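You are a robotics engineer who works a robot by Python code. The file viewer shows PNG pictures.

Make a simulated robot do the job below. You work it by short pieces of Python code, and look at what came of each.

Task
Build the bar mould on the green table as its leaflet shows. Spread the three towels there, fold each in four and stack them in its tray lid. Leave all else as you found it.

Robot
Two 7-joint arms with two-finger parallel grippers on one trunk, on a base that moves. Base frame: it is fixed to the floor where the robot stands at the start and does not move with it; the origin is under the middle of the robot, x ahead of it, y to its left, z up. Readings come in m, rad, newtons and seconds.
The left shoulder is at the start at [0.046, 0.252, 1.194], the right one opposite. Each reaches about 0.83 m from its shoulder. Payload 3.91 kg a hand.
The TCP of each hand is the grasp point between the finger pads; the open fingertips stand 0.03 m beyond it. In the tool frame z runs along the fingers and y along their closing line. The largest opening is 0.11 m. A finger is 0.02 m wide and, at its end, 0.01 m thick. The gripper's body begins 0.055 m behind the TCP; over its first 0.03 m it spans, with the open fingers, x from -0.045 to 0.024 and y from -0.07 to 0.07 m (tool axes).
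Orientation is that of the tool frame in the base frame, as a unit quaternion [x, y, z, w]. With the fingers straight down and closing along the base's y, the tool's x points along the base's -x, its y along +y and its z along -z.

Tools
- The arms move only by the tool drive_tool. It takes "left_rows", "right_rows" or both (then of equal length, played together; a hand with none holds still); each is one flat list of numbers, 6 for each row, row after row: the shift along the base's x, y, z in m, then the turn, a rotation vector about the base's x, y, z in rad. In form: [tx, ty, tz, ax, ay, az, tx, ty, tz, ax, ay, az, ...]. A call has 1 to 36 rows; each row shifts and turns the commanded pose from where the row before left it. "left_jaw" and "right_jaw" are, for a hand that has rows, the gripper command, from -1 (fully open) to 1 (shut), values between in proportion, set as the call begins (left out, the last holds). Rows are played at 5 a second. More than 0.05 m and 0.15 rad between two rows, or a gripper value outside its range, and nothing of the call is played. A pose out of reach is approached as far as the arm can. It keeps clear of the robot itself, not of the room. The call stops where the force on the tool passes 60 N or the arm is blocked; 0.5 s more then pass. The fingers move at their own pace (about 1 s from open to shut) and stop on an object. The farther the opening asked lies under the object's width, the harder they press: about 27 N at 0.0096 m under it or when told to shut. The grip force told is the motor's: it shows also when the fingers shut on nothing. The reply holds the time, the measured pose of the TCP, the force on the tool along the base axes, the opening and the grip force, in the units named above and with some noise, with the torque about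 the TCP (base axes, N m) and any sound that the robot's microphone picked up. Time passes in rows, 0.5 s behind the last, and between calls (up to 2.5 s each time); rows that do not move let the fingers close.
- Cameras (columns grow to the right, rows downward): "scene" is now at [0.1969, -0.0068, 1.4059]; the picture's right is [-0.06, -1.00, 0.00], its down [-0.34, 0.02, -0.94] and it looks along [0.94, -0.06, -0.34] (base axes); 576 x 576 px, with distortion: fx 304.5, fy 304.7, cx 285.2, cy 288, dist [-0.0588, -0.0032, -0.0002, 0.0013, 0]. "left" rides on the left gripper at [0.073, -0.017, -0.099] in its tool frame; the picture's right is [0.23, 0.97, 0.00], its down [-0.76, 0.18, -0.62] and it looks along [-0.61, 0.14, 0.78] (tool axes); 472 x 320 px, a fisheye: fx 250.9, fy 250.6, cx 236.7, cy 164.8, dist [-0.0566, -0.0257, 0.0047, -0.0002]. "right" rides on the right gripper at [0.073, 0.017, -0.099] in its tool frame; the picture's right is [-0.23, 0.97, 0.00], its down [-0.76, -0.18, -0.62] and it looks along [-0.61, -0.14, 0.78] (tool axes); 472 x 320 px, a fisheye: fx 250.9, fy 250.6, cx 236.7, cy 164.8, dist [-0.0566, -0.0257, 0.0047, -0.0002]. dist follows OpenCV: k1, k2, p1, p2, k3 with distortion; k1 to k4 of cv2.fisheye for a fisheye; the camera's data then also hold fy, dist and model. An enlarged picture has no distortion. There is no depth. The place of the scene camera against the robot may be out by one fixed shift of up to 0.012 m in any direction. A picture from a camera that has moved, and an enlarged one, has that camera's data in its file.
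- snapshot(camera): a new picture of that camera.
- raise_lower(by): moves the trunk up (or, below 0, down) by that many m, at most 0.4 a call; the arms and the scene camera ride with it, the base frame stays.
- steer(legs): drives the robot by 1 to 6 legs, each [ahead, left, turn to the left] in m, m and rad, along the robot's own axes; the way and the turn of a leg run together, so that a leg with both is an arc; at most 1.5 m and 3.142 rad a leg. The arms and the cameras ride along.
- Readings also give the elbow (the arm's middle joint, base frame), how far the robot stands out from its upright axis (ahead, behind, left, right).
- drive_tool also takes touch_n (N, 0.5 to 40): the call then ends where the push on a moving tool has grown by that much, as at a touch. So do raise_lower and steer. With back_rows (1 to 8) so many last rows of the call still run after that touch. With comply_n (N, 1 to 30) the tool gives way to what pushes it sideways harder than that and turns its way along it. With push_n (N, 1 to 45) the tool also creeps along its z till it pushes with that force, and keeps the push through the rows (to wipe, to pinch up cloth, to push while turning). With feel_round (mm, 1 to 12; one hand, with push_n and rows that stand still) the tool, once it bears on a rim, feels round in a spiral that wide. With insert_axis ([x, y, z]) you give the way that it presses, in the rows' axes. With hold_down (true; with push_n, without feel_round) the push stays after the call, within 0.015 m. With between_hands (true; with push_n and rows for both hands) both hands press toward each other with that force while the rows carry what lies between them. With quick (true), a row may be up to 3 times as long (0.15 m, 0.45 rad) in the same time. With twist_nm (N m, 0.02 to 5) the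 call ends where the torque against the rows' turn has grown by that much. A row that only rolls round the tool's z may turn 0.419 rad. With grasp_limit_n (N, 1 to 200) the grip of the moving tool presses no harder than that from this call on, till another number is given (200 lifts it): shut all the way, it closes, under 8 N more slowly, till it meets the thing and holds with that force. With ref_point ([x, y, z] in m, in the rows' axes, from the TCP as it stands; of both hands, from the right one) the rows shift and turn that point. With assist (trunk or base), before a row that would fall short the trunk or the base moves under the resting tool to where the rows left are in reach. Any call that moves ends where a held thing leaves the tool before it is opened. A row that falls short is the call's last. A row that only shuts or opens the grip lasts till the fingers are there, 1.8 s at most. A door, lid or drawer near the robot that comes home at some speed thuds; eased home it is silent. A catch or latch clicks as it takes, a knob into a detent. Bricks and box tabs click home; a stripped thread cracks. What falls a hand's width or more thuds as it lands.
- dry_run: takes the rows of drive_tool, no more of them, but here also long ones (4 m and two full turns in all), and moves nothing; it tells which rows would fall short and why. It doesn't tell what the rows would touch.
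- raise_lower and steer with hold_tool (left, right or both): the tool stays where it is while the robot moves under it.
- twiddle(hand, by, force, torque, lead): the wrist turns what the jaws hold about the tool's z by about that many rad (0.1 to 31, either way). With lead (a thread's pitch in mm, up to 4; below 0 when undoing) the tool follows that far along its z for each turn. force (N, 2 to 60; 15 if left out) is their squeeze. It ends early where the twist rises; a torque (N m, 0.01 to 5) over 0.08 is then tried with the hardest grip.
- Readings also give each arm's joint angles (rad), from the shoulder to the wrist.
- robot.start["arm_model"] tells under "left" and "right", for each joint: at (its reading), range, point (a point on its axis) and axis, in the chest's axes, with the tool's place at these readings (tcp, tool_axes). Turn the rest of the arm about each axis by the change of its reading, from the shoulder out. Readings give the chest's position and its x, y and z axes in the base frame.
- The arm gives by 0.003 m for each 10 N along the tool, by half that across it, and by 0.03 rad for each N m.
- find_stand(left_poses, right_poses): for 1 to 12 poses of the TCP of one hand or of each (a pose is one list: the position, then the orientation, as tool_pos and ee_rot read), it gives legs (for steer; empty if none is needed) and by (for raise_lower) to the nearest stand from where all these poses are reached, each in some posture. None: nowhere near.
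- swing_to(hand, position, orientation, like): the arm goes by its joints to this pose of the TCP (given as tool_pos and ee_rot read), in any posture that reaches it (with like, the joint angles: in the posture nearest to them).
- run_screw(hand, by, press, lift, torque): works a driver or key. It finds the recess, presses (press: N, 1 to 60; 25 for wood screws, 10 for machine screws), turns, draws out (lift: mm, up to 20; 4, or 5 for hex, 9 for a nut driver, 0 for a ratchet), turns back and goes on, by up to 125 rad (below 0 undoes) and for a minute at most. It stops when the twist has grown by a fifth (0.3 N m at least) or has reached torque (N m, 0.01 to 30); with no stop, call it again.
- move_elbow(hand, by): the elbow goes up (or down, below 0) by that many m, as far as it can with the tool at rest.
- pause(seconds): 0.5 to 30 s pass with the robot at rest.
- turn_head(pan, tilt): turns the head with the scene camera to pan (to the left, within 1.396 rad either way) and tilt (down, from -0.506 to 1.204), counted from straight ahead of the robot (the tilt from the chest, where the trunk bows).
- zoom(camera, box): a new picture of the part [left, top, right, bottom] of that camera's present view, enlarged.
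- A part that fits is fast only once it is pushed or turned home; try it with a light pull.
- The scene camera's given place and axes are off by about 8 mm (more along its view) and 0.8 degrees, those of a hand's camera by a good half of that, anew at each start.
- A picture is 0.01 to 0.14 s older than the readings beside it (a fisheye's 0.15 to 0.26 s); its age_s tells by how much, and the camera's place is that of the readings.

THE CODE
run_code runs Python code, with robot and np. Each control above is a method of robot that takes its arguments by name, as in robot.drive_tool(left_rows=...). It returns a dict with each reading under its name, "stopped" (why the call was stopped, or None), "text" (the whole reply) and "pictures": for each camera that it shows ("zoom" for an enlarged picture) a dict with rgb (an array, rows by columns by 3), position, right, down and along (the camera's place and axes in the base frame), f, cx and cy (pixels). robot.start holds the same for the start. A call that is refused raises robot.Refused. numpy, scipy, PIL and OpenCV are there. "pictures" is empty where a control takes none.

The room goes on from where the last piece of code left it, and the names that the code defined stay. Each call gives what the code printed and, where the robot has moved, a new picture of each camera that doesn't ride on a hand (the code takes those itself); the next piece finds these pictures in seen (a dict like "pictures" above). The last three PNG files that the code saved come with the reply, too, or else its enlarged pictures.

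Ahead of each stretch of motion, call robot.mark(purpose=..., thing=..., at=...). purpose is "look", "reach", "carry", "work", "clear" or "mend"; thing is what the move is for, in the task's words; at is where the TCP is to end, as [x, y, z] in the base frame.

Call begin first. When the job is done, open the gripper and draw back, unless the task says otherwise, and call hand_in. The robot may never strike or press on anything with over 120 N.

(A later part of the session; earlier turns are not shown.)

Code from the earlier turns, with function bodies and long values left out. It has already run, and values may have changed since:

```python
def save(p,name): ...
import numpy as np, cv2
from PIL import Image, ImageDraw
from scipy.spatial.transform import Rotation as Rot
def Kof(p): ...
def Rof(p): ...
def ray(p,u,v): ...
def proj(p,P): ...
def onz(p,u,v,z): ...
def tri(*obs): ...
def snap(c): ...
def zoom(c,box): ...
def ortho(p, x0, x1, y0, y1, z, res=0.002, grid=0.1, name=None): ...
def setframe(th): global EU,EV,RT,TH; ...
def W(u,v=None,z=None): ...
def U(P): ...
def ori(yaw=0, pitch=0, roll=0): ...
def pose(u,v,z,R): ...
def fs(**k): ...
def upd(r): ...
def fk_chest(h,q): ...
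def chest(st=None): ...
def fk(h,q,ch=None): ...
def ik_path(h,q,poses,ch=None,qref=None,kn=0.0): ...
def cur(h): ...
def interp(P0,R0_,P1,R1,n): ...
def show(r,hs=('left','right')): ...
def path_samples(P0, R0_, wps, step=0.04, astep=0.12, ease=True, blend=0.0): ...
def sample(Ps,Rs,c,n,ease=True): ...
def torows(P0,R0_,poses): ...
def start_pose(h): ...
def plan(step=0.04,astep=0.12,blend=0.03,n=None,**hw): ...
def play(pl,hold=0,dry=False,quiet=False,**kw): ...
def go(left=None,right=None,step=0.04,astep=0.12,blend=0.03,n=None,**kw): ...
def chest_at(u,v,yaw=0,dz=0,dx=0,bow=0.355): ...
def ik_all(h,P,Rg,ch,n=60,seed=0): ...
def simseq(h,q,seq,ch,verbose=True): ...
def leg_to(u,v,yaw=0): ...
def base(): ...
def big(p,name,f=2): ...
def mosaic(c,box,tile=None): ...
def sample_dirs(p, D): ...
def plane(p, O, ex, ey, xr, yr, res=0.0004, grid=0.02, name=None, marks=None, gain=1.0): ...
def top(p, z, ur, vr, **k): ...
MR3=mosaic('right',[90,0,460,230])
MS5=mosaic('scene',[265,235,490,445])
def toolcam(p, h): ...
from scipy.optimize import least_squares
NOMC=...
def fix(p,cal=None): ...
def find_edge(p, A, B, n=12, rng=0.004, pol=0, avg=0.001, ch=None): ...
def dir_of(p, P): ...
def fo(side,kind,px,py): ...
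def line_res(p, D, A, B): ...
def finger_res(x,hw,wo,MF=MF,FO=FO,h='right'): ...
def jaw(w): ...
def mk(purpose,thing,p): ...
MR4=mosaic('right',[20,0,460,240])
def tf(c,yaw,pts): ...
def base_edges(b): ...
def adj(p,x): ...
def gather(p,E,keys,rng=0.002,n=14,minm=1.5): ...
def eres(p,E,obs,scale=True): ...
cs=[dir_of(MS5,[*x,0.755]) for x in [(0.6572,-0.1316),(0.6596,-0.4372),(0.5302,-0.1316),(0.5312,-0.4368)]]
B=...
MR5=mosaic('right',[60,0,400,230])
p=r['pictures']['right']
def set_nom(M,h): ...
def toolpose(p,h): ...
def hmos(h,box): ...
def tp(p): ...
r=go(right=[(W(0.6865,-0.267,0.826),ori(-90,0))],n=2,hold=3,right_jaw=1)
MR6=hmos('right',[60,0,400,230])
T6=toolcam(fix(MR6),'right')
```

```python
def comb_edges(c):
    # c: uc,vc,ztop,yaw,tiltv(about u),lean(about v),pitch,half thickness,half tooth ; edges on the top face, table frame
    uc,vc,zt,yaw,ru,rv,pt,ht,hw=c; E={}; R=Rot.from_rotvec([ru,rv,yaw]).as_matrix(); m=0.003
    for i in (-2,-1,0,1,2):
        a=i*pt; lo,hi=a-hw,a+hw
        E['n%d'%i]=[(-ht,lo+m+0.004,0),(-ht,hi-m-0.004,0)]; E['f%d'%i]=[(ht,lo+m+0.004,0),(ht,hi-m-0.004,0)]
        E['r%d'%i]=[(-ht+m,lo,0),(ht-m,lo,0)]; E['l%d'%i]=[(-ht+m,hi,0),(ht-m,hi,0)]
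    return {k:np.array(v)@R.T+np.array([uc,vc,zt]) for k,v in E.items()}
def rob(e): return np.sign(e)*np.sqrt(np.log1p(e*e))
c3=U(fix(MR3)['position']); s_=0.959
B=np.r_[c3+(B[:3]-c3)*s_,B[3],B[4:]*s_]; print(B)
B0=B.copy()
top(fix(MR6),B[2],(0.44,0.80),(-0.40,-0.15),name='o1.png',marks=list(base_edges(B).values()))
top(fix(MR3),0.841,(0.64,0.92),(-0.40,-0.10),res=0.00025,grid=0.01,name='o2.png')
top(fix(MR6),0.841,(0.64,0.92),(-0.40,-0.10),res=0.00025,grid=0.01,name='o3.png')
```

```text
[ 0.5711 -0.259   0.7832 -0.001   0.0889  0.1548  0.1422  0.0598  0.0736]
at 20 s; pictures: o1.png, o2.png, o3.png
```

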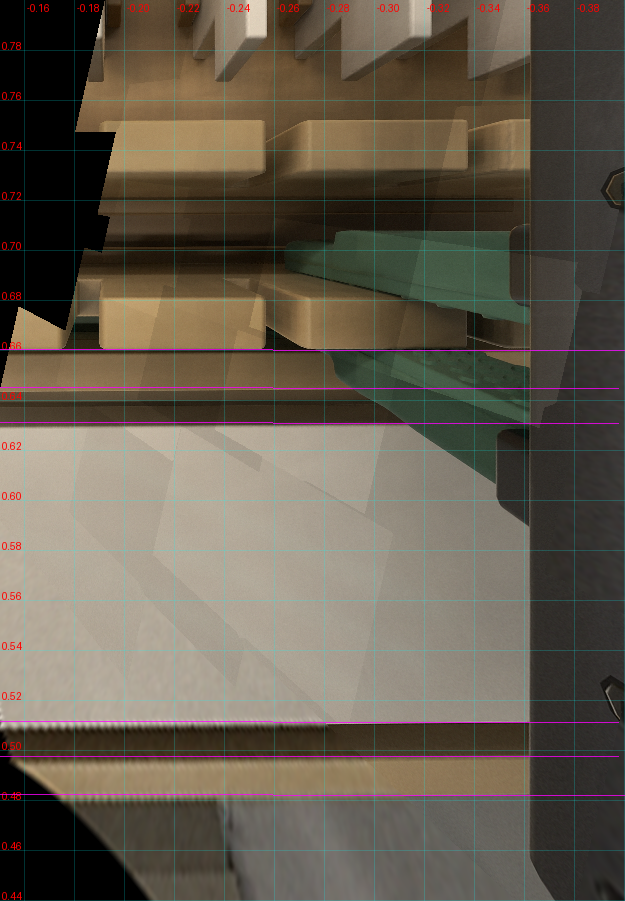

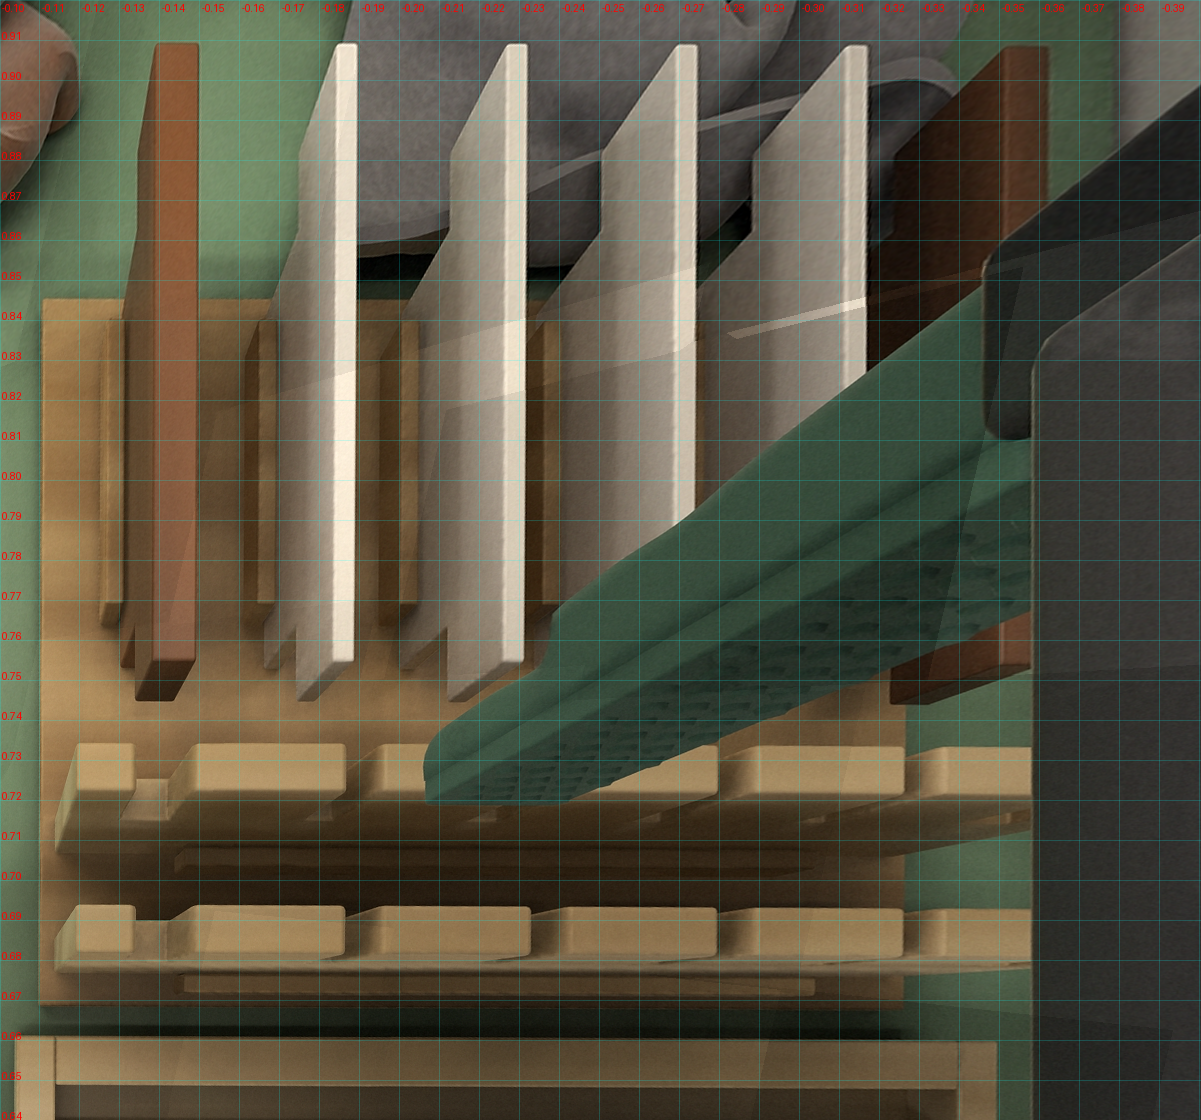

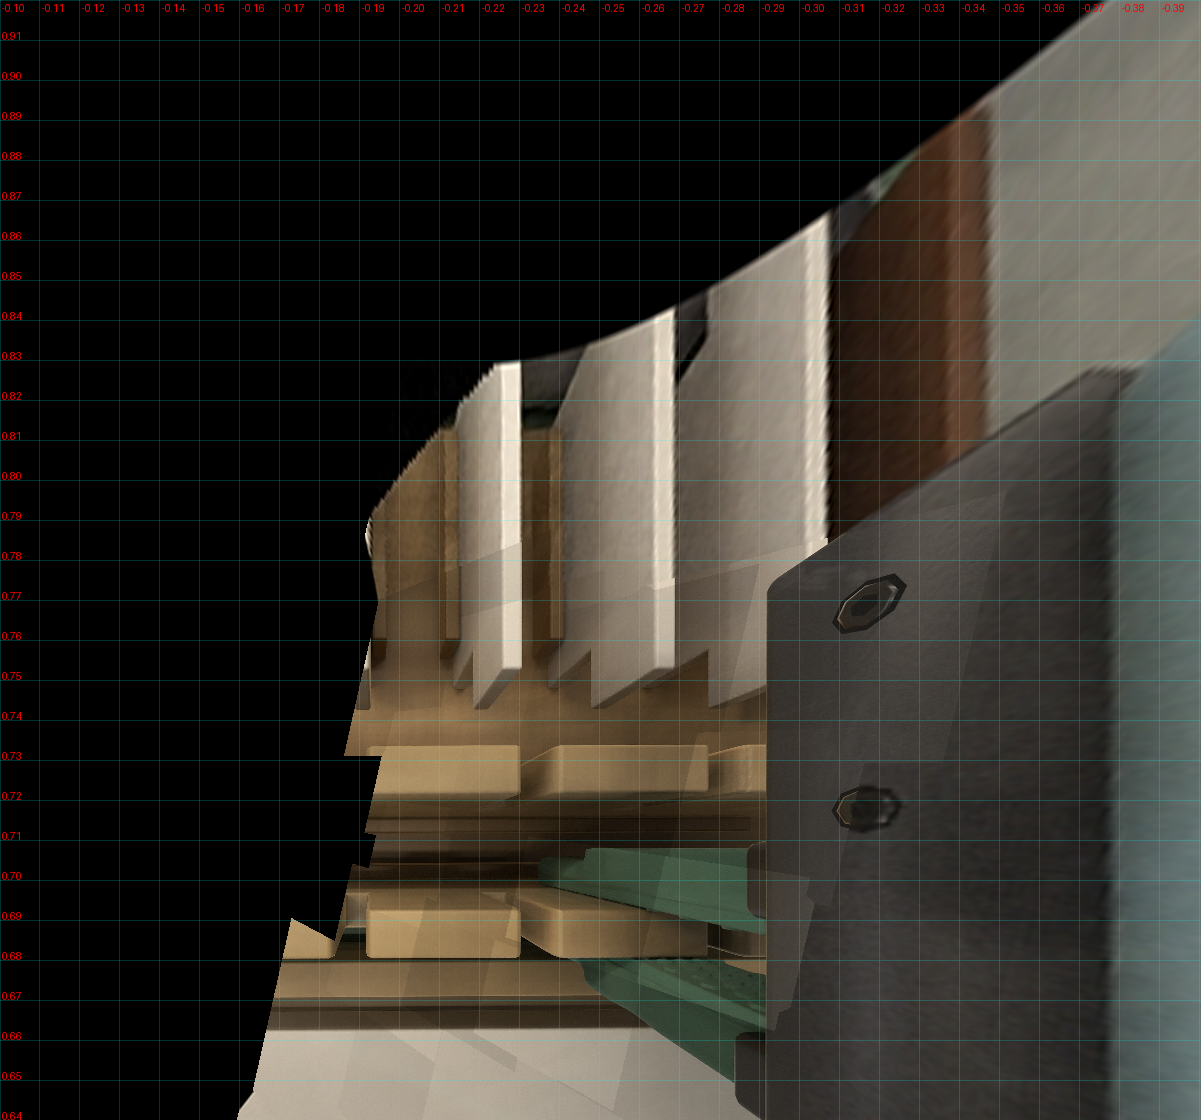

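```python
mk('carry','first long side (comb) into the near groove of the base',(0.505,-0.266,0.826))
r=go(right=[(W(0.6872,-0.2666,0.868),ori(-90,0)),(W(0.505,-0.266,0.866),ori(-90,0))],step=0.03,blend=0.01,hold=2)
MR7=hmos('right',[100,0,460,230]); big(MR7,'r.png')
MS7=mosaic('scene',[295,285,490,445])
top(fix(MR7),B[2],(0.44,0.72),(-0.45,-0.10),res=0.0003,name='o1.png',marks=list(base_edges(B).values()))
save(zoom('scene',[310,280,490,460]),'z1.png')
```

```text
t=21.9 stopped=None
 right uvz=[ 0.5048 -0.266   0.8662] zax=[-0.008  0.003 -1.   ] yax=[ 1.    -0.004 -0.008] F=[ 0.2  0.2 -1.7] Tq=[-0.03  0.01 -0.01] w=0.0118 g=26.7 elbow=[ 0.253 -0.418  1.148] q=[ 1.01  1.44 -1.03  2.08  1.3  -1.3   2.21]
  >> left_mean force: [0.41, 0.17, 0.14] | right_mean force: [-0.13, 0.03, -1.81] | right joints allow a turn about the tool's z of: [0.698, -5.236]
at 22 s; pictures: scene, r.png, o1.png, z1.png
```

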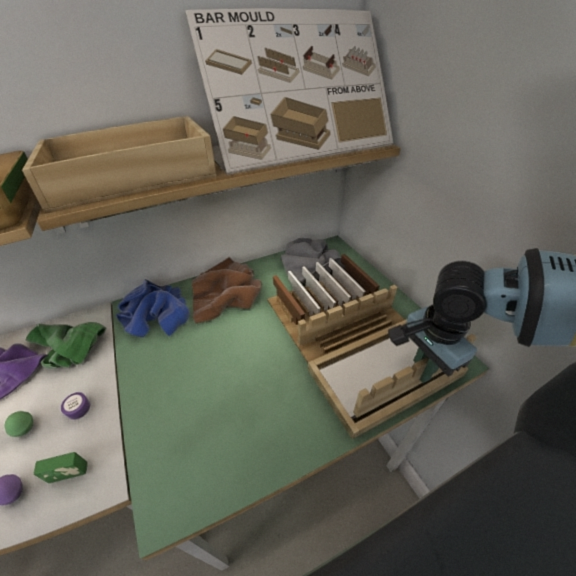

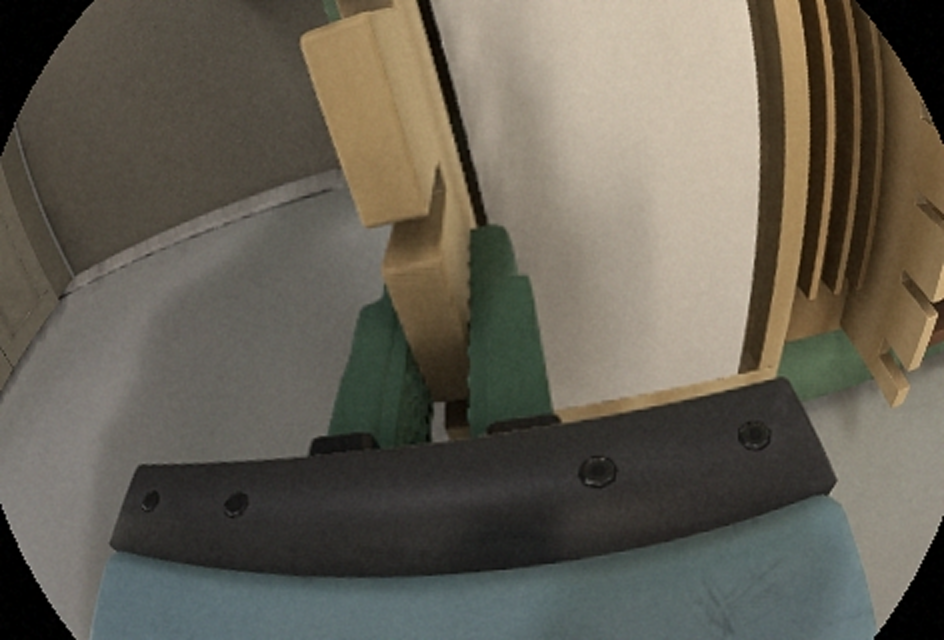

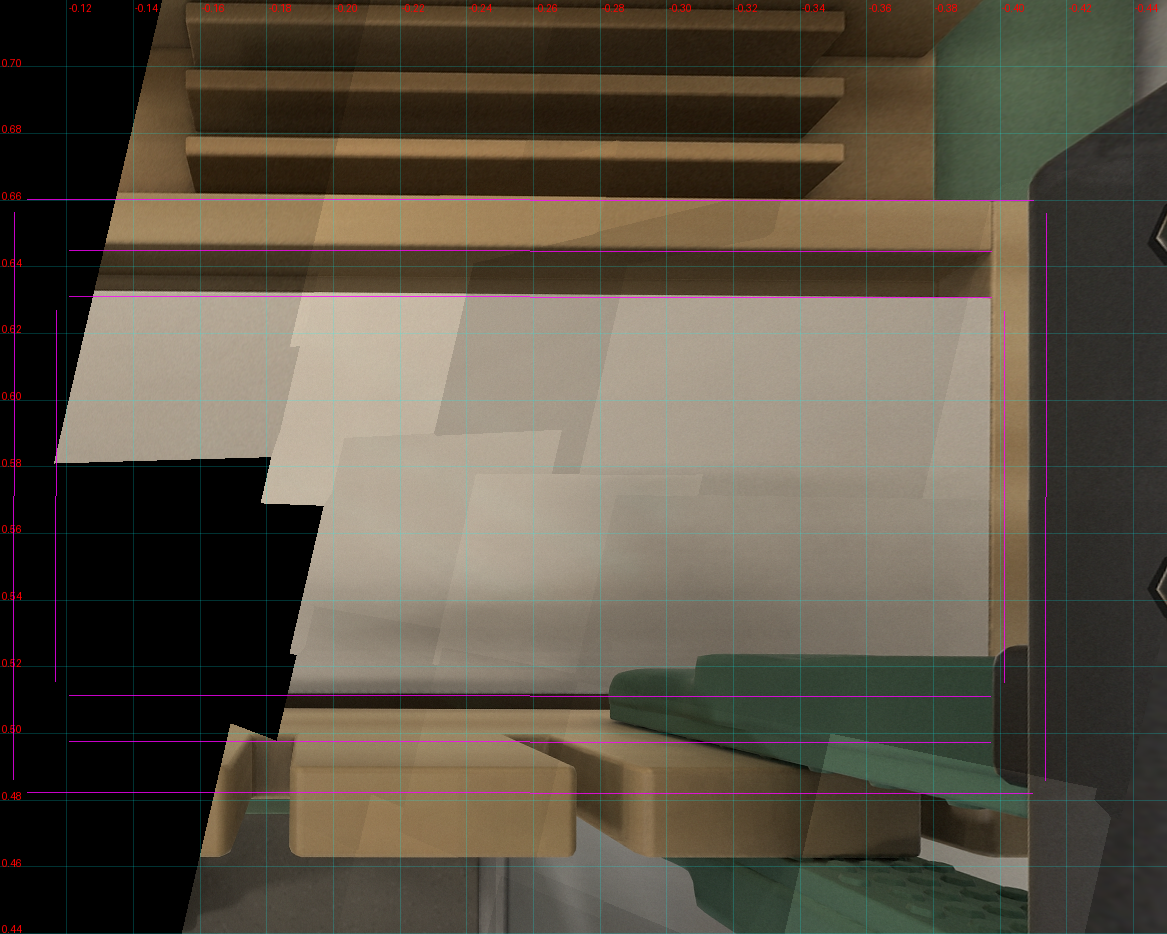

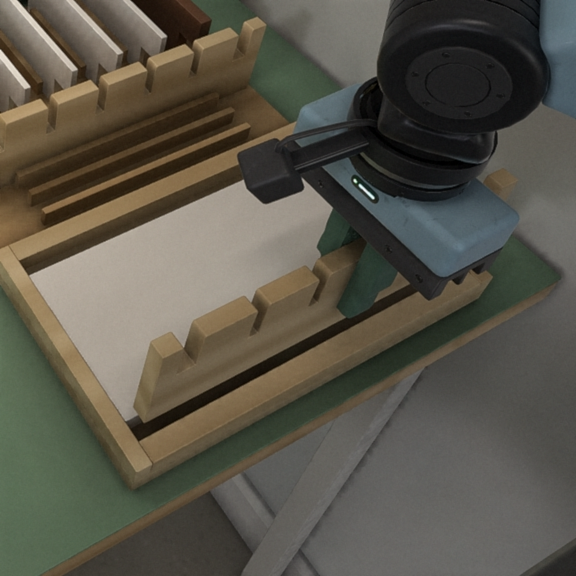

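```python
CD=dict(ht=0.006,hl=0.1412,H=0.076,pt=0.0465,hw=0.0192,sd=0.030)
def rig(x,E):
    R=Rot.from_rotvec(x[3:6]).as_matrix(); return {k:np.array(v)@R.T+x[:3] for k,v in E.items()}
def comb_local(d):
    ht,hl,H,pt,hw=d['ht'],d['hl'],d['H'],d['pt'],d['hw']; E={}; m=0.003
    for i in (-2,-1,0,1,2):
        lo,hi=i*pt-hw,i*pt+hw
        E['n%d'%i]=[(-ht,lo+m,0),(-ht,hi-m,0)]; E['f%d'%i]=[(ht,lo+m,0),(ht,hi-m,0)]
        E['r%d'%i]=[(-ht+m,lo,0),(ht-m,lo,0)]; E['l%d'%i]=[(-ht+m,hi,0),(ht-m,hi,0)]
        E['vr%d'%i]=[(-ht,lo,-0.004),(-ht,lo,-0.024)]
    E['bfL']=[(ht,0.075,-H),(ht,0.015,-H)]; E['bnL']=[(-ht,hl-m,-H),(-ht,0.03,-H)]; E['bnR']=[(-ht,-0.05,-H),(-ht,-hl+m,-H)]
    E['vLf']=[(ht,hl,-m),(ht,hl,-H+m)]; E['vLn']=[(-ht,hl,-m),(-ht,hl,-H+m)]; E['bL']=[(-ht+m,hl,-H),(ht-m,hl,-H)]
    E['vRn']=[(-ht,-hl,-m),(-ht,-hl,-H+m)]; E['tR']=[(-ht+m,-hl,0),(ht-m,-hl,0)]; E['fR']=[(ht,-hl+m,0),(ht,-hl+0.012,0)]; E['fL']=[(ht,hl-m,0),(ht,hl-0.012,0)]
    return E
def draw(p,Es,box,name=None,f=None,obs=None,gain=1.2):
    # pinhole view about the mean of the edges, with edges drawn
    pts=W(np.vstack([np.array(v) for E in Es for v in E.values()])) if box is None else W(np.array(box))
    o=np.array(p['position']); D=pts-o; D/=np.linalg.norm(D,axis=1)[:,None]; a=D.mean(0); a/=np.linalg.norm(a)
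    r_=np.array(p['right'])-a*(np.array(p['right'])@a); r_/=np.linalg.norm(r_); d_=np.cross(a,r_); R=np.array([r_,d_,a]).T
    Q=D@R; xy=Q[:,:2]/Q[:,2:]; lo,hi=xy.min(0),xy.max(0); pad=(hi-lo).max()*0.06; lo-=pad; hi+=pad; f=f or 1100/(hi-lo).max()
    X,Y=np.meshgrid(np.arange(lo[0],hi[0],1/f),np.arange(lo[1],hi[1],1/f))
    im=sample_dirs(p,np.stack([X.ravel(),Y.ravel(),np.ones(X.size)],1)@R.T@Rof(p)).reshape(*X.shape,3)
    I=Image.fromarray(np.clip(im*gain,0,255).astype(np.uint8)); d=ImageDraw.Draw(I,'RGBA')
    px=lambda v:tuple((((v@R)[:2]/(v@R)[2])-lo)*f)
    for E in Es:
        for k,v in E.items(): d.line([px(W(x)-o) for x in v],fill=(255,0,255,170))
    for k,Dd in (obs or []):
        x,y=px(Rof(p)@Dd); d.ellipse([x-1.5,y-1.5,x+1.5,y+1.5],fill=(0,255,0,255))
    if name: I.save(name)
    return I
def fit_cam(p,x0,E,keys,rngs=(0.004,0.0015,0.001),sig=None,n=20):
    x=np.array(x0,float); sig=np.array(sig if sig is not None else [0.01]*3+[0.012]*3)
    for rg in rngs:
        ob=gather(adj(p,x),E,keys,rng=rg,n=n)
        s=least_squares(lambda z:np.r_[rob(eres(adj(p,z),E,ob)/0.00015),(z-x0)/sig],x,x_scale=0.001); x=s.x
    return x,ob
EB=base_edges(B)
# scene camera against the base model
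f=lambda x: np.r_[np.concatenate([(dir_of(adj(MS5,x),tf(B[:3],B[3],[[a*B[7],b*B[6],0]])[0])-c)/0.0007 for (a,b),c in zip([(1,1),(1,-1),(-1,1),(-1,-1)],cs)]),x[:3]/0.02,x[3:]/0.02]
xs5=least_squares(f,np.zeros(6),x_scale=0.01).x
xs5,ob=fit_cam(MS5,xs5,EB,['pn','pf','pl','pr','gn','gf','of','or'],rngs=(0.0015,0.001),sig=[0.02]*6); print('scene',xs5*1000)
print(MS5['position'],MS7['position'],MS5['along'],MS7['along'])
xs7,ob7=fit_cam(MS7,xs5,EB,['pn','pf','pl','gn','gf','of'],rngs=(0.001,0.0007),sig=[0.0004]*3+[0.001]*3); print('scene7',xs7*1000)
xh7,obh=fit_cam(fix(MR7),np.zeros(6),EB,['pn','pf','pr','gf','of'],rngs=(0.005,0.002,0.001),sig=[0.004]*3+[0.008]*3); print('hand',xh7*1000)
H7=adj(fix(MR7),xh7); S7=adj(MS7,xs7)
P,Rr=MR7['tool']['right']; dR=Rot.from_rotvec(W(xh7[3:])); Ptrue=H7['position']+dR.apply(P-fix(MR7)['position']); Rtrue=dR*Rr
xc=np.r_[U(Ptrue+Rtrue.apply([0.0093,-0.0005,-0.0155])),U((Rtrue*ori(-90).inv()).as_rotvec())]; print('comb',xc)
EC=rig(xc,comb_local(CD))
draw(S7,[EB,EC],None,'o1.png'); draw(H7,[EB,EC],[EC['l1'][0],EC['r0'][0],EC['bfL'][0],EC['bfL'][1],EB['pr'][1],(0.66,-0.2,0.783)],'o2.png',obs=obh)
```

```text
scene [-6.8781 -6.4599 -4.202  12.6272 -0.1136 -1.8208]
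[0.3484 0.0117 1.3651] [0.349  0.0114 1.3642] [ 0.5442 -0.5171 -0.6607] [ 0.5441 -0.517  -0.6608]
scene7 [-6.9824 -6.4475 -4.2305 12.3008  0.0998 -1.1515]
hand [-0.2446 -2.1591 -0.8178 -8.943   3.4977  1.5676]
comb [ 0.5039 -0.2597  0.8815 -0.0072  0.0108 -0.0035]
at 22 s; pictures: o1.png, o2.png
```

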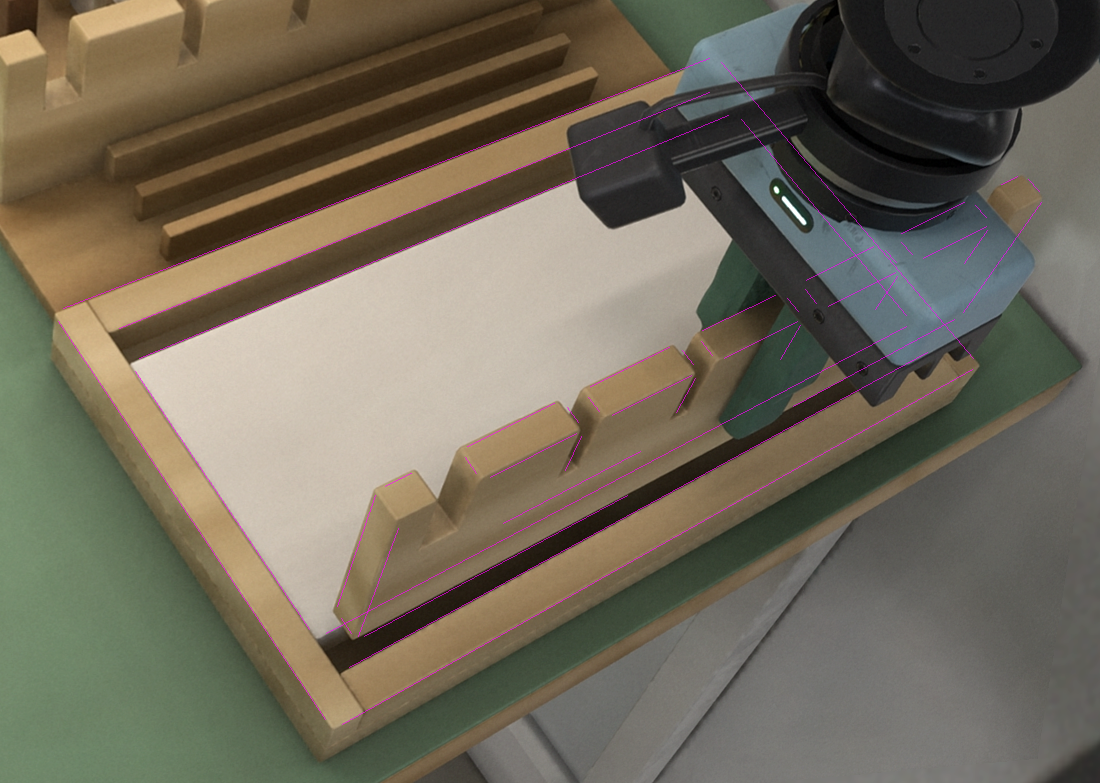

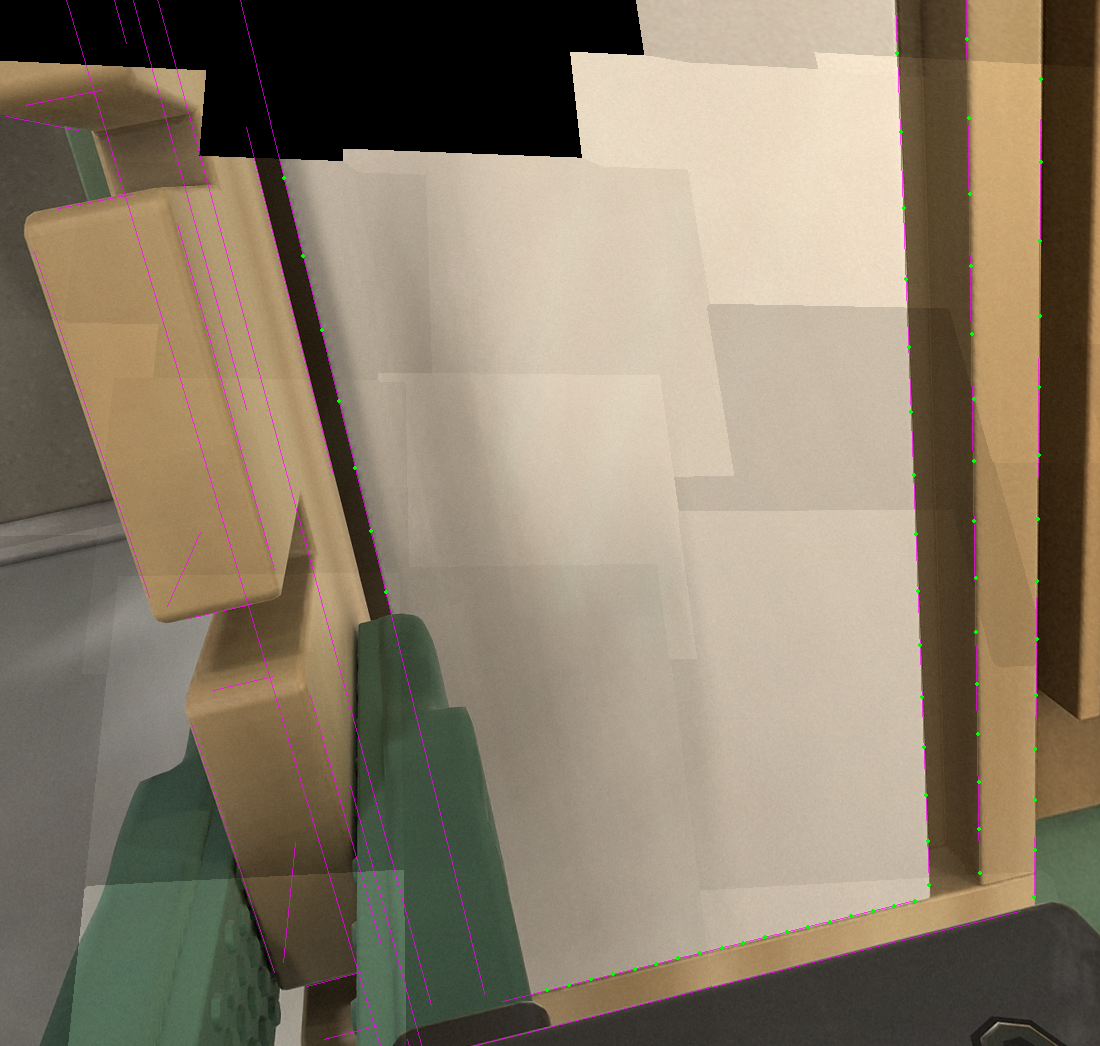

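```python
def fit_part(x0,L,views,rngs=(0.0015,0.0008),sig=None):
    x=np.array(x0,float); sig=np.array(sig if sig is not None else [0.002]*3+[0.01]*3)
    for rg in rngs:
        E=rig(x,L); obs=[gather(p,E,k,rng=rg,n=8) for p,k in views]
        s=least_squares(lambda z:np.r_[np.concatenate([rob(eres(p,rig(z,L),o)/0.0002) for (p,k),o in zip(views,obs)]),(z-x0)/sig],x,x_scale=0.001); x=s.x
    print('fit',x,'n',[len(o) for o in obs],'med',[np.median(np.abs(eres(p,rig(x,L),o))).round(5) for (p,k),o in zip(views,obs)])
    return x,obs
LC=comb_local(CD)
KS=['f2','f1','r2','vr2','vr1','bnL','vLf','bL','fL','tR','fR']; KH=['n1','n0','r1','l1','r0','bfL']
xc2,obs=fit_part(xc,LC,[(S7,KS),(H7,KH)])
E=rig(xc2,LC); draw(S7,[{k:E[k] for k in KS}],[E['bL'][0],E['f1'][1],E['bnL'][1],E['fL'][0]],'o1.png',obs=obs[0])
def correction(h,xpart,xtarget,Ptrue_tab):
    # rigid move that takes the part from xpart to xtarget ; returns the new told pose of the tool
    dR=Rot.from_rotvec(xtarget[3:])*Rot.from_rotvec(xpart[3:]).inv()
    newP=np.array(xtarget[:3])+dR.apply(Ptrue_tab-xpart[:3]); dP=newP-Ptrue_tab
    P,Rr=cur(h); print('corr mm',(dP*1000).round(1),'mrad',(dR.as_rotvec()*1000).round(1))
    return P+W(dP),Rot.from_rotvec(W(dR.as_rotvec()))*Rr
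GN=np.r_[tf(B[:3],B[3],[[-(B[7]+B[8])/2,0,0]])[0],0,0,B[3]]; print(GN)
tg=GN.copy(); tg[2]=B[2]+CD['H']+0.003
Pn,Rn=correction('right',xc2,tg,U(Ptrue))
```

```text
fit [ 0.5041 -0.2582  0.8828 -0.0029  0.011  -0.0046] n [65, 36] med [np.float64(0.0001), np.float64(7e-05)]
[ 0.5044 -0.259   0.7832  0.      0.     -0.001 ]
corr mm [  0.5  -0.7 -20.7] mrad [  2.9 -11.    3.6]
at 22 s; pictures: o1.png
```

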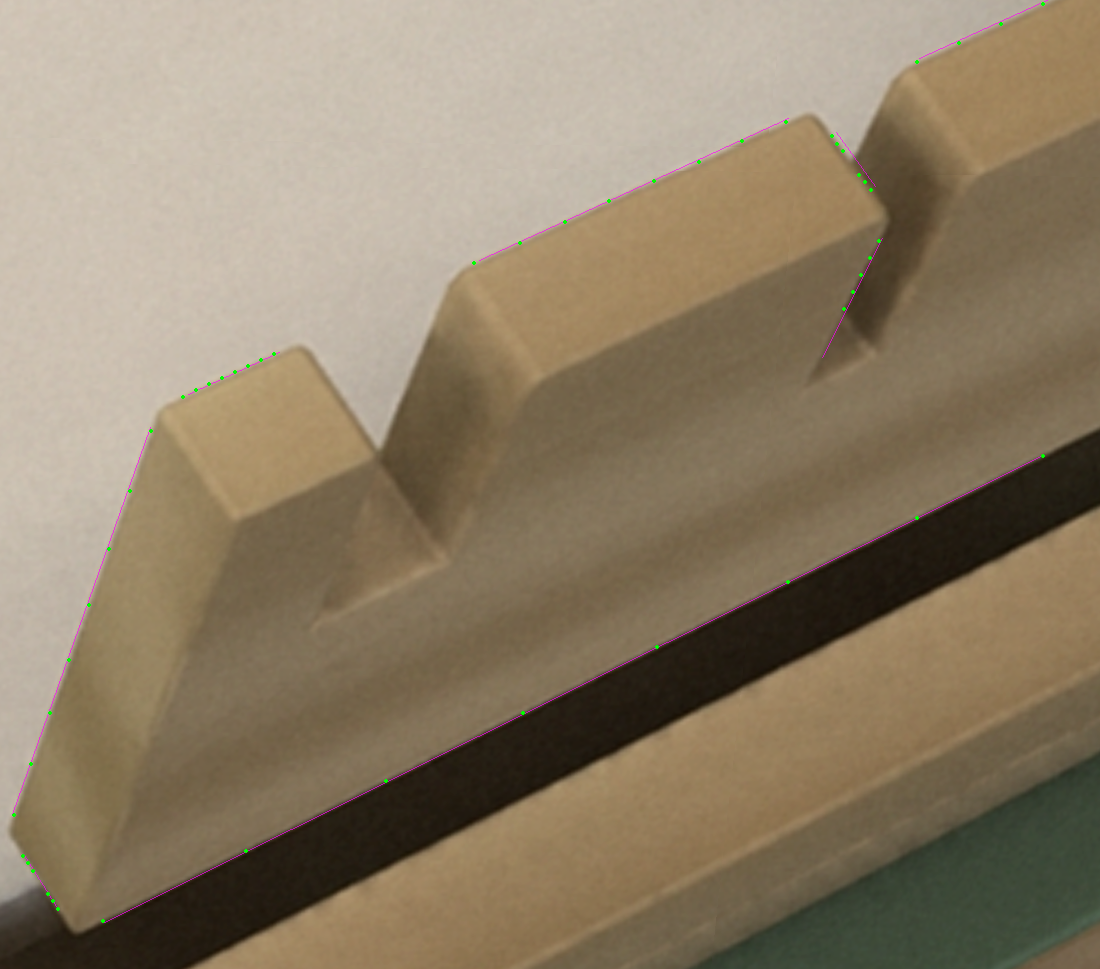

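```python
r=go(right=[(Pn,Rn)],n=3,hold=1)
z0=cur('right')[0][2]
def down(h,steps,touch,d=(0,0,-1),**kw):
    rows=[]
    for s in steps: rows+=[float(x) for x in W(np.array(d,float))*s]+[0.,0.,0.]
    r=upd(robot.drive_tool(**{h+'_rows':rows},touch_n=touch,**kw)); show(r,[h]); return r
r=down('right',[0.002]*3+[0.004]*3+[0.002]*5,5)
print('went down',z0-cur('right')[0][2])
save(zoom('scene',[310,280,490,460]),'z1.png')
```

```text
t=22.9 stopped=None
 right uvz=[ 0.5051 -0.2667  0.8449] zax=[ 0.005  0.006 -1.   ] yax=[1.    0.006 0.005] F=[ 0.1  0.  -1.8] Tq=[-0.03  0.01 -0.01] w=0.0118 g=26.7 elbow=[ 0.255 -0.416  1.14 ] q=[ 0.98  1.42 -1.05  2.05  1.25 -1.24  2.2 ]
  >> right joints allow a turn about the tool's z of: [0.698, -5.236]
t=25.1 stopped=stopped in row 8 (right hand): the force on the tool changed by as much as was asked; the commanded pose now lies on the row's line, as far along as the tool got
 right uvz=[ 0.5055 -0.2666  0.8284] zax=[ 0.005  0.004 -1.   ] yax=[1.    0.003 0.005] F=[0.  0.5 0.1] Tq=[-0.09  0.03 -0.01] w=0.0118 g=26.8 elbow=[ 0.258 -0.414  1.132] q=[ 0.95  1.4  -1.07  2.02  1.22 -1.22  2.2 ]
  >> right joints allow a turn about the tool's z of: [0.698, -5.236] | stopped in row 8 (right hand): the force on the tool changed by as much as was asked; the commanded pose now lies on the row's line, as far along as the tool got
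went down 0.01649999999999996
at 25 s; pictures: scene, z1.png
```

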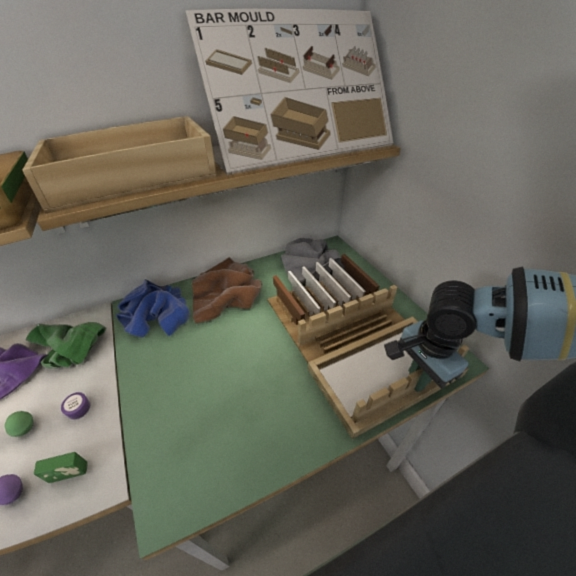

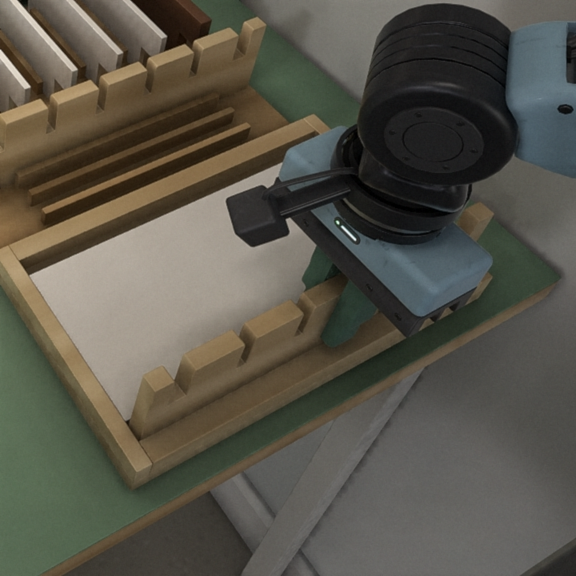

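```python
mk('clear','first long side (comb)',(0.5055,-0.2666,0.89))
P,Rr=cur('right')
r=go(right=[(P,Rr)],n=1,right_jaw=jaw(0.027))
mk('reach','second long side (comb) of the bar mould',(0.7278,-0.2666,0.827))
r=go(right=[(W(0.5055,-0.2666,0.893),ori(-90)),(W(0.7278,-0.2666,0.893),ori(-90)),(W(0.7278,-0.2666,0.827),ori(-90))],step=0.035,blend=0.014,hold=2)
MR8=hmos('right',[120,0,400,230])
top(fix(MR8),0.841,(0.69,0.80),(-0.31,-0.17),res=0.00015,grid=0.01,name='o1.png')
```

```text
t=25.6 stopped=None
 right uvz=[ 0.5055 -0.2666  0.8284] zax=[ 0.005  0.004 -1.   ] yax=[1.    0.003 0.005] F=[-0.3  0.1  0.1] Tq=[-0.01 -0.03  0.  ] w=0.0269 g=0.0 elbow=[ 0.258 -0.414  1.132] q=[ 0.95  1.4  -1.07  2.02  1.22 -1.22  2.2 ]
  >> left_mean force: [0.29, 0.2, -0.07] | right_mean force: [-0.17, 0.16, 0.28] | right joints allow a turn about the tool's z of: [0.698, -5.236]
t=28.3 stopped=None
 right uvz=[ 0.7274 -0.2671  0.827 ] zax=[ 0.004  0.002 -1.   ] yax=[ 1.    -0.001  0.004] F=[ 0.  -0.1 -0.1] Tq=[0.02 0.01 0.  ] w=0.0269 g=0.1 elbow=[ 0.423 -0.301  1.06 ] q=[ 1.33  0.75 -1.    1.06  1.14 -1.47  1.77]
  >> left_mean force: [0.19, 0.06, -0.49] | right_mean force: [0.11, -0.27, -0.34] | right joints allow a turn about the tool's z of: [1.222, -4.712]
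at 28 s; pictures: scene, o1.png
```

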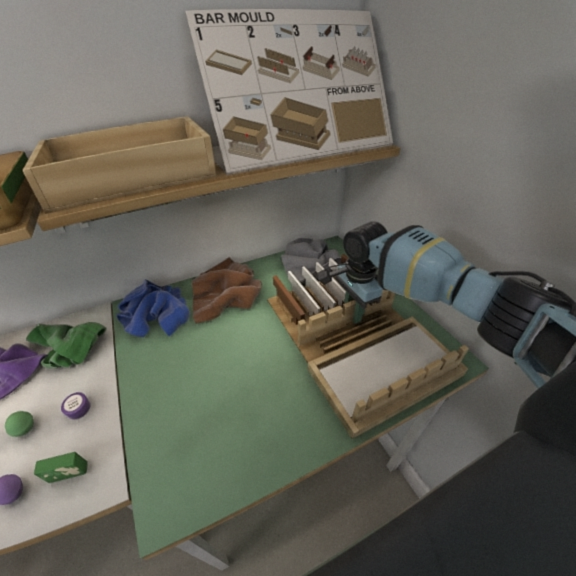

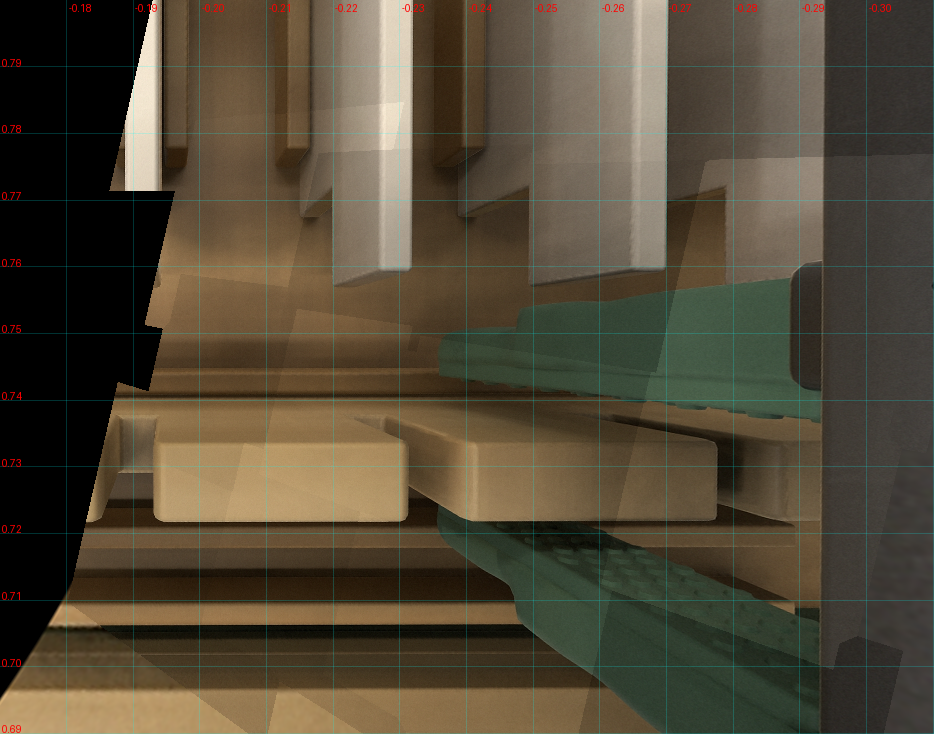

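```python
P,Rr=cur('right')
r=go(right=[(P+W(0.0004,0,0),Rr)],n=1,right_jaw=1)
mk('carry','second long side (comb) into the far groove of the base',(0.638,-0.267,0.829))
r=go(right=[(W(0.7278,-0.267,0.868),ori(-90,0)),(W(0.638,-0.267,0.866),ori(-90,0))],step=0.03,blend=0.01,hold=2)
MR9=hmos('right',[40,0,400,240]); MS9=mosaic('scene',[295,265,490,445])
xs9,_=fit_cam(MS9,xs7,EB,['pf','pl','pr','gn','gf','or'],rngs=(0.001,0.0007),sig=[0.0004]*3+[0.001]*3); print('scene',xs9*1000)
xh9,obh=fit_cam(fix(MR9),np.zeros(6),EB,['pf','pr','of'],rngs=(0.005,0.002,0.001),sig=[0.003]*3+[0.006]*3); print('hand',xh9*1000)
def truetool(M,xh,h='right'):
    P,Rr=M['tool'][h]; dR=Rot.from_rotvec(W(xh[3:])); F=fix(M)
    return adj(F,xh)['position']+dR.apply(P-F['position']),dR*Rr
H9=adj(fix(MR9),xh9); S9=adj(MS9,xs9); Ptrue,Rtrue=truetool(MR9,xh9)
xc=np.r_[U(Ptrue+Rtrue.apply([0.009,0,-0.0145])),U((Rtrue*ori(-90).inv()).as_rotvec())]; print('comb',xc)
xc2,obs=fit_part(xc,LC,[(S9,KS),(H9,KH)],rngs=(0.002,0.0012,0.0008))
EC=rig(xc2,LC)
draw(S9,[EB,{k:EC[k] for k in KS}],None,'o1.png',obs=obs[0]); draw(H9,[EB,{k:EC[k] for k in KH}],[EC['l1'][0],EC['r0'][0],EC['bfL'][0],EC['bfL'][1],EB['pr'][0],(0.68,-0.2,0.783),(0.5,-0.2,0.783)],'o2.png',obs=obh+obs[1])
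GF=np.r_[tf(B[:3],B[3],[[(B[7]+B[8])/2,0,0]])[0],0,0,B[3]]; print(GF)
tg=GF.copy(); tg[2]=B[2]+CD['H']+0.003
Pn,Rn=correction('right',xc2,tg,U(Ptrue))
```

```text
t=28.9 stopped=None
 right uvz=[ 0.7281 -0.2664  0.8269] zax=[ 0.006  0.001 -1.   ] yax=[ 1.    -0.001  0.006] F=[ 1.1 -0.3 -0.5] Tq=[-0.02 -0.06  0.04] w=0.0118 g=27.0 elbow=[ 0.423 -0.301  1.06 ] q=[ 1.33  0.75 -1.    1.06  1.14 -1.47  1.77]
  >> right joints allow a turn about the tool's z of: [1.222, -4.712]
t=30.8 stopped=None
 right uvz=[ 0.6371 -0.2671  0.8659] zax=[-0.002 -0.003 -1.   ] yax=[ 1.    -0.002 -0.002] F=[ 0.3 -0.4 -1.4] Tq=[0.03 0.04 0.  ] w=0.0118 g=26.9 elbow=[ 0.348 -0.369  1.081] q=[ 1.19  1.06 -0.96  1.6   1.23 -1.52  2.  ]
  >> left_mean force: [0.24, 0.12, -0.05] | right_mean force: [-0.17, -0.13, -1.79] | right joints allow a turn about the tool's z of: [1.047, -5.061]
scene [-6.9784 -6.6175 -4.4507 12.2712  0.1935 -0.7706]
hand [-0.7829 -0.6181  0.6335  0.6518 -2.5809 -2.0126]
comb [ 0.6364 -0.2585  0.8808 -0.0035  0.0008 -0.0039]
fit [ 0.6359 -0.2588  0.8816 -0.0123  0.004  -0.0066] n [54, 36] med [np.float64(5e-05), np.float64(0.00012)]
[ 0.6378 -0.2591  0.7832  0.      0.     -0.001 ]
corr mm [  1.9  -0.1 -19.5] mrad [12.3 -4.   5.6]
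at 31 s; pictures: scene, o1.png, o2.png
```

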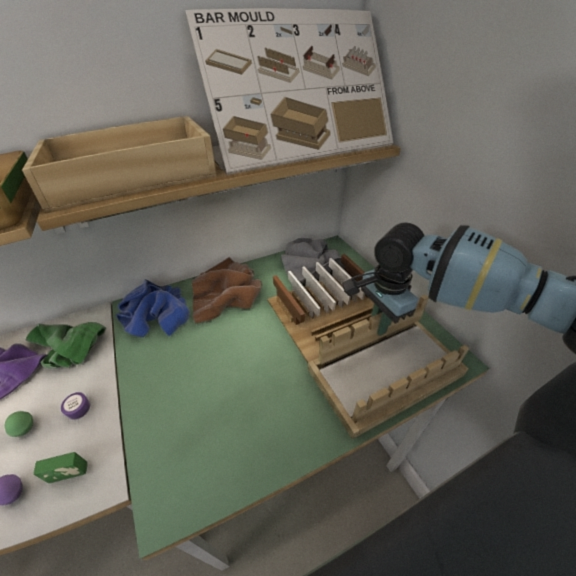

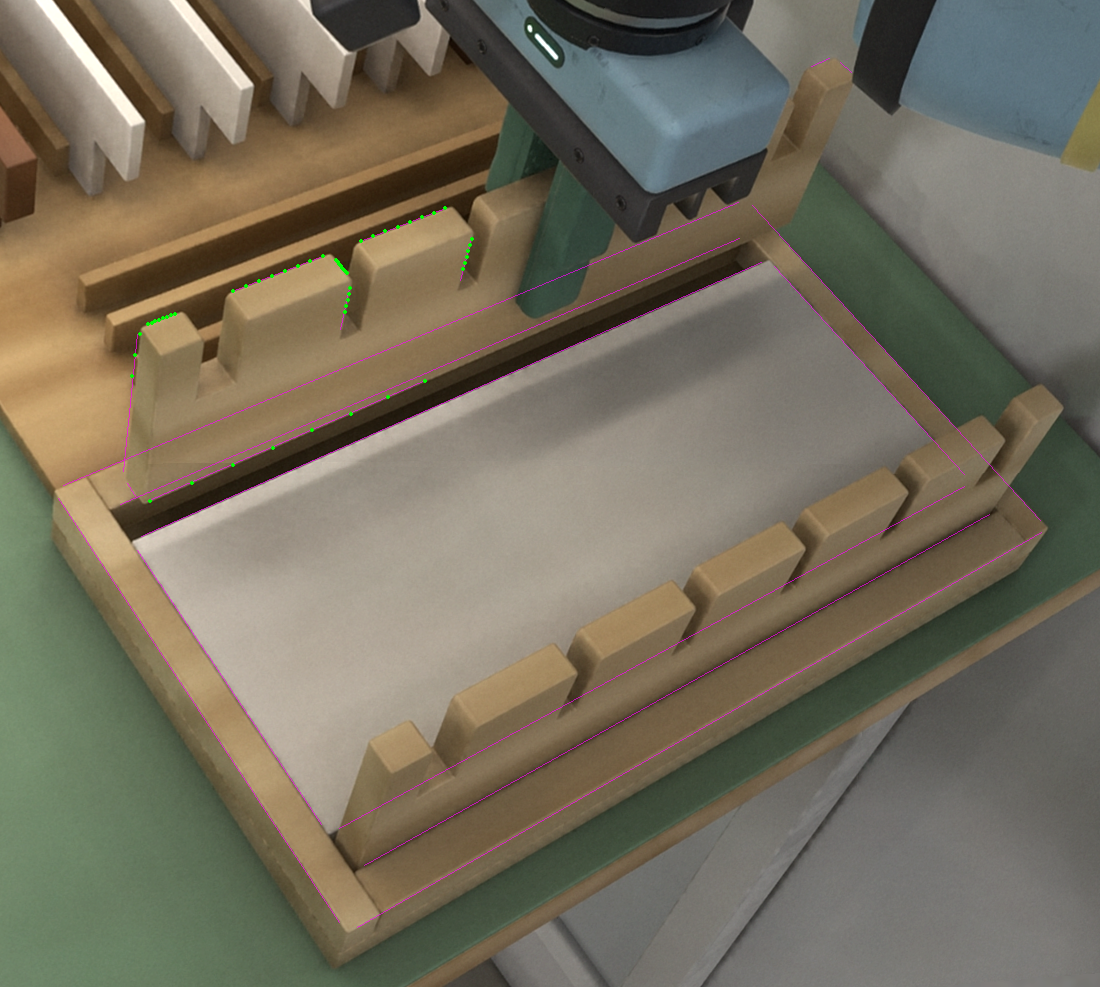

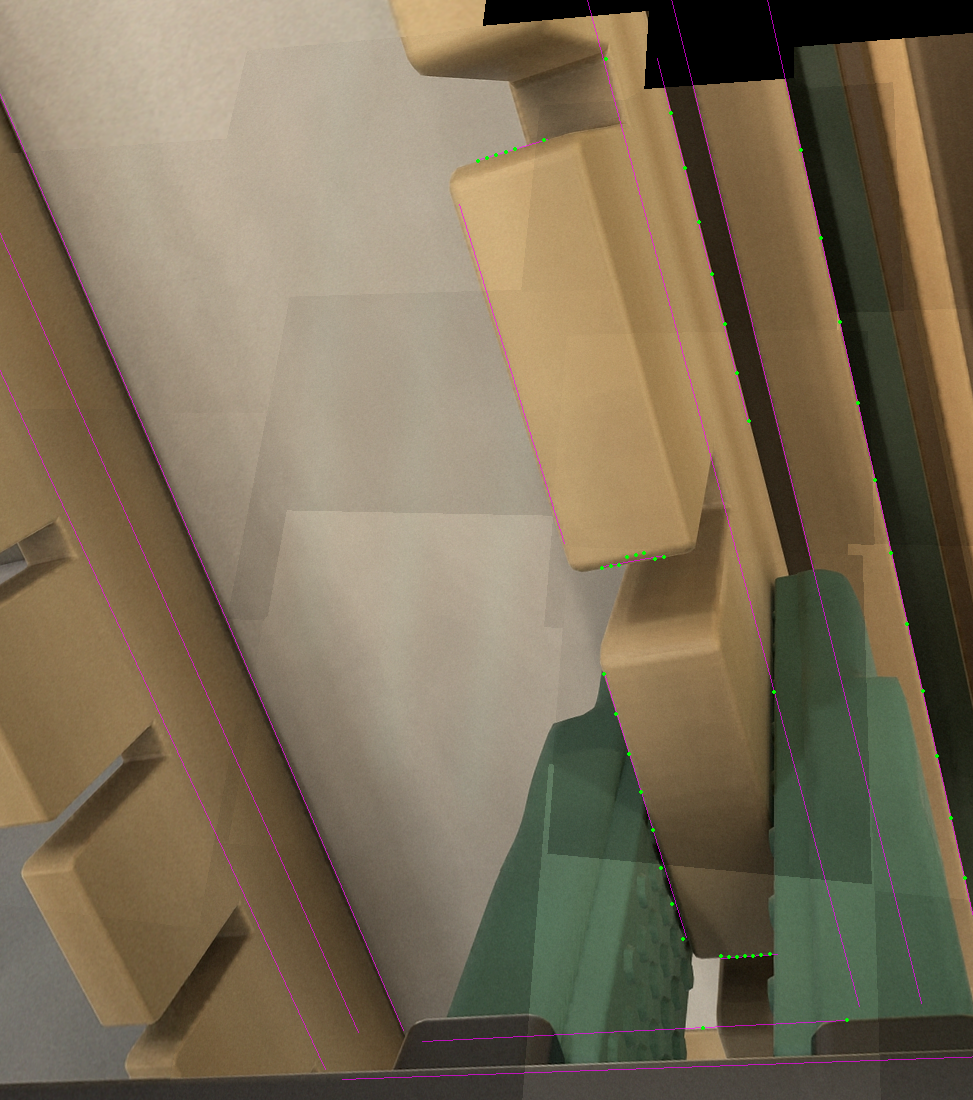

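```python
def gather(p,E,keys,rng=0.002,n=14,minm=0.6):
    obs=[]
    for k in keys:
        for D,off,m in find_edge(p,*E[k],n=n,rng=rng):
            if m*(0.001/rng if rng<0.004 else 0.4)>minm*0.5 and abs(off)<rng*0.9: obs.append((k,D))
    return obs
EB2=dict(EB); EB2['of']=tf(B[:3],B[3],[(B[4],0.06,0),(B[4],-0.12,0)]); EB2['pn']=tf(B[:3],B[3],[(-B[7],0.09,0),(-B[7],-0.1,0)])
EB2['gf']=tf(B[:3],B[3],[(B[8],0.06,0),(B[8],-0.01,0)])
xh9,obh=fit_cam(fix(MR9),np.zeros(6),EB2,['pn','gf','of'],rngs=(0.002,0.001,0.0006),sig=[0.002]*3+[0.005]*3); print('hand',xh9*1000)
H9=adj(fix(MR9),xh9); Ptrue,Rtrue=truetool(MR9,xh9)
xc=np.r_[U(Ptrue+Rtrue.apply([0.009,0,-0.0145])),U((Rtrue*ori(-90).inv()).as_rotvec())]; print('comb prior',xc)
KS2=KS+['vRn','bnR']
xc2,obs=fit_part(xc,LC,[(S9,KS2),(H9,['n1','n0','bfL'])],rngs=(0.002,0.0012,0.0008),sig=[0.002]*3+[0.004]*3)
EC=rig(xc2,LC)
draw(S9,[EB,{k:EC[k] for k in KS2}],[EC['tR'][0],EC['vRn'][1],EC['bnR'][0],EB['pr'][0]],'o1.png',obs=obs[0]); draw(H9,[EB2,{k:EC[k] for k in KH}],[EC['l1'][0],EC['r0'][0],EC['bfL'][0],EC['bfL'][1],EB['pr'][0],(0.68,-0.2,0.783),(0.5,-0.2,0.783)],'o2.png',obs=obh+obs[1])
Pn,Rn=correction('right',xc2,tg,U(Ptrue))
```

```text
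hand [ 0.8089 -0.0179 -0.8333  2.2453  5.8655 -2.6169]
comb prior [ 0.6373 -0.2578  0.8795 -0.0019  0.0093 -0.0045]
fit [ 0.6367 -0.2597  0.8805 -0.0112  0.0093 -0.0055] n [103, 23] med [np.float64(6e-05), np.float64(0.0001)]
corr mm [  1.2   0.7 -18.4] mrad [11.2 -9.3  4.5]
at 31 s; pictures: o1.png, o2.png
```

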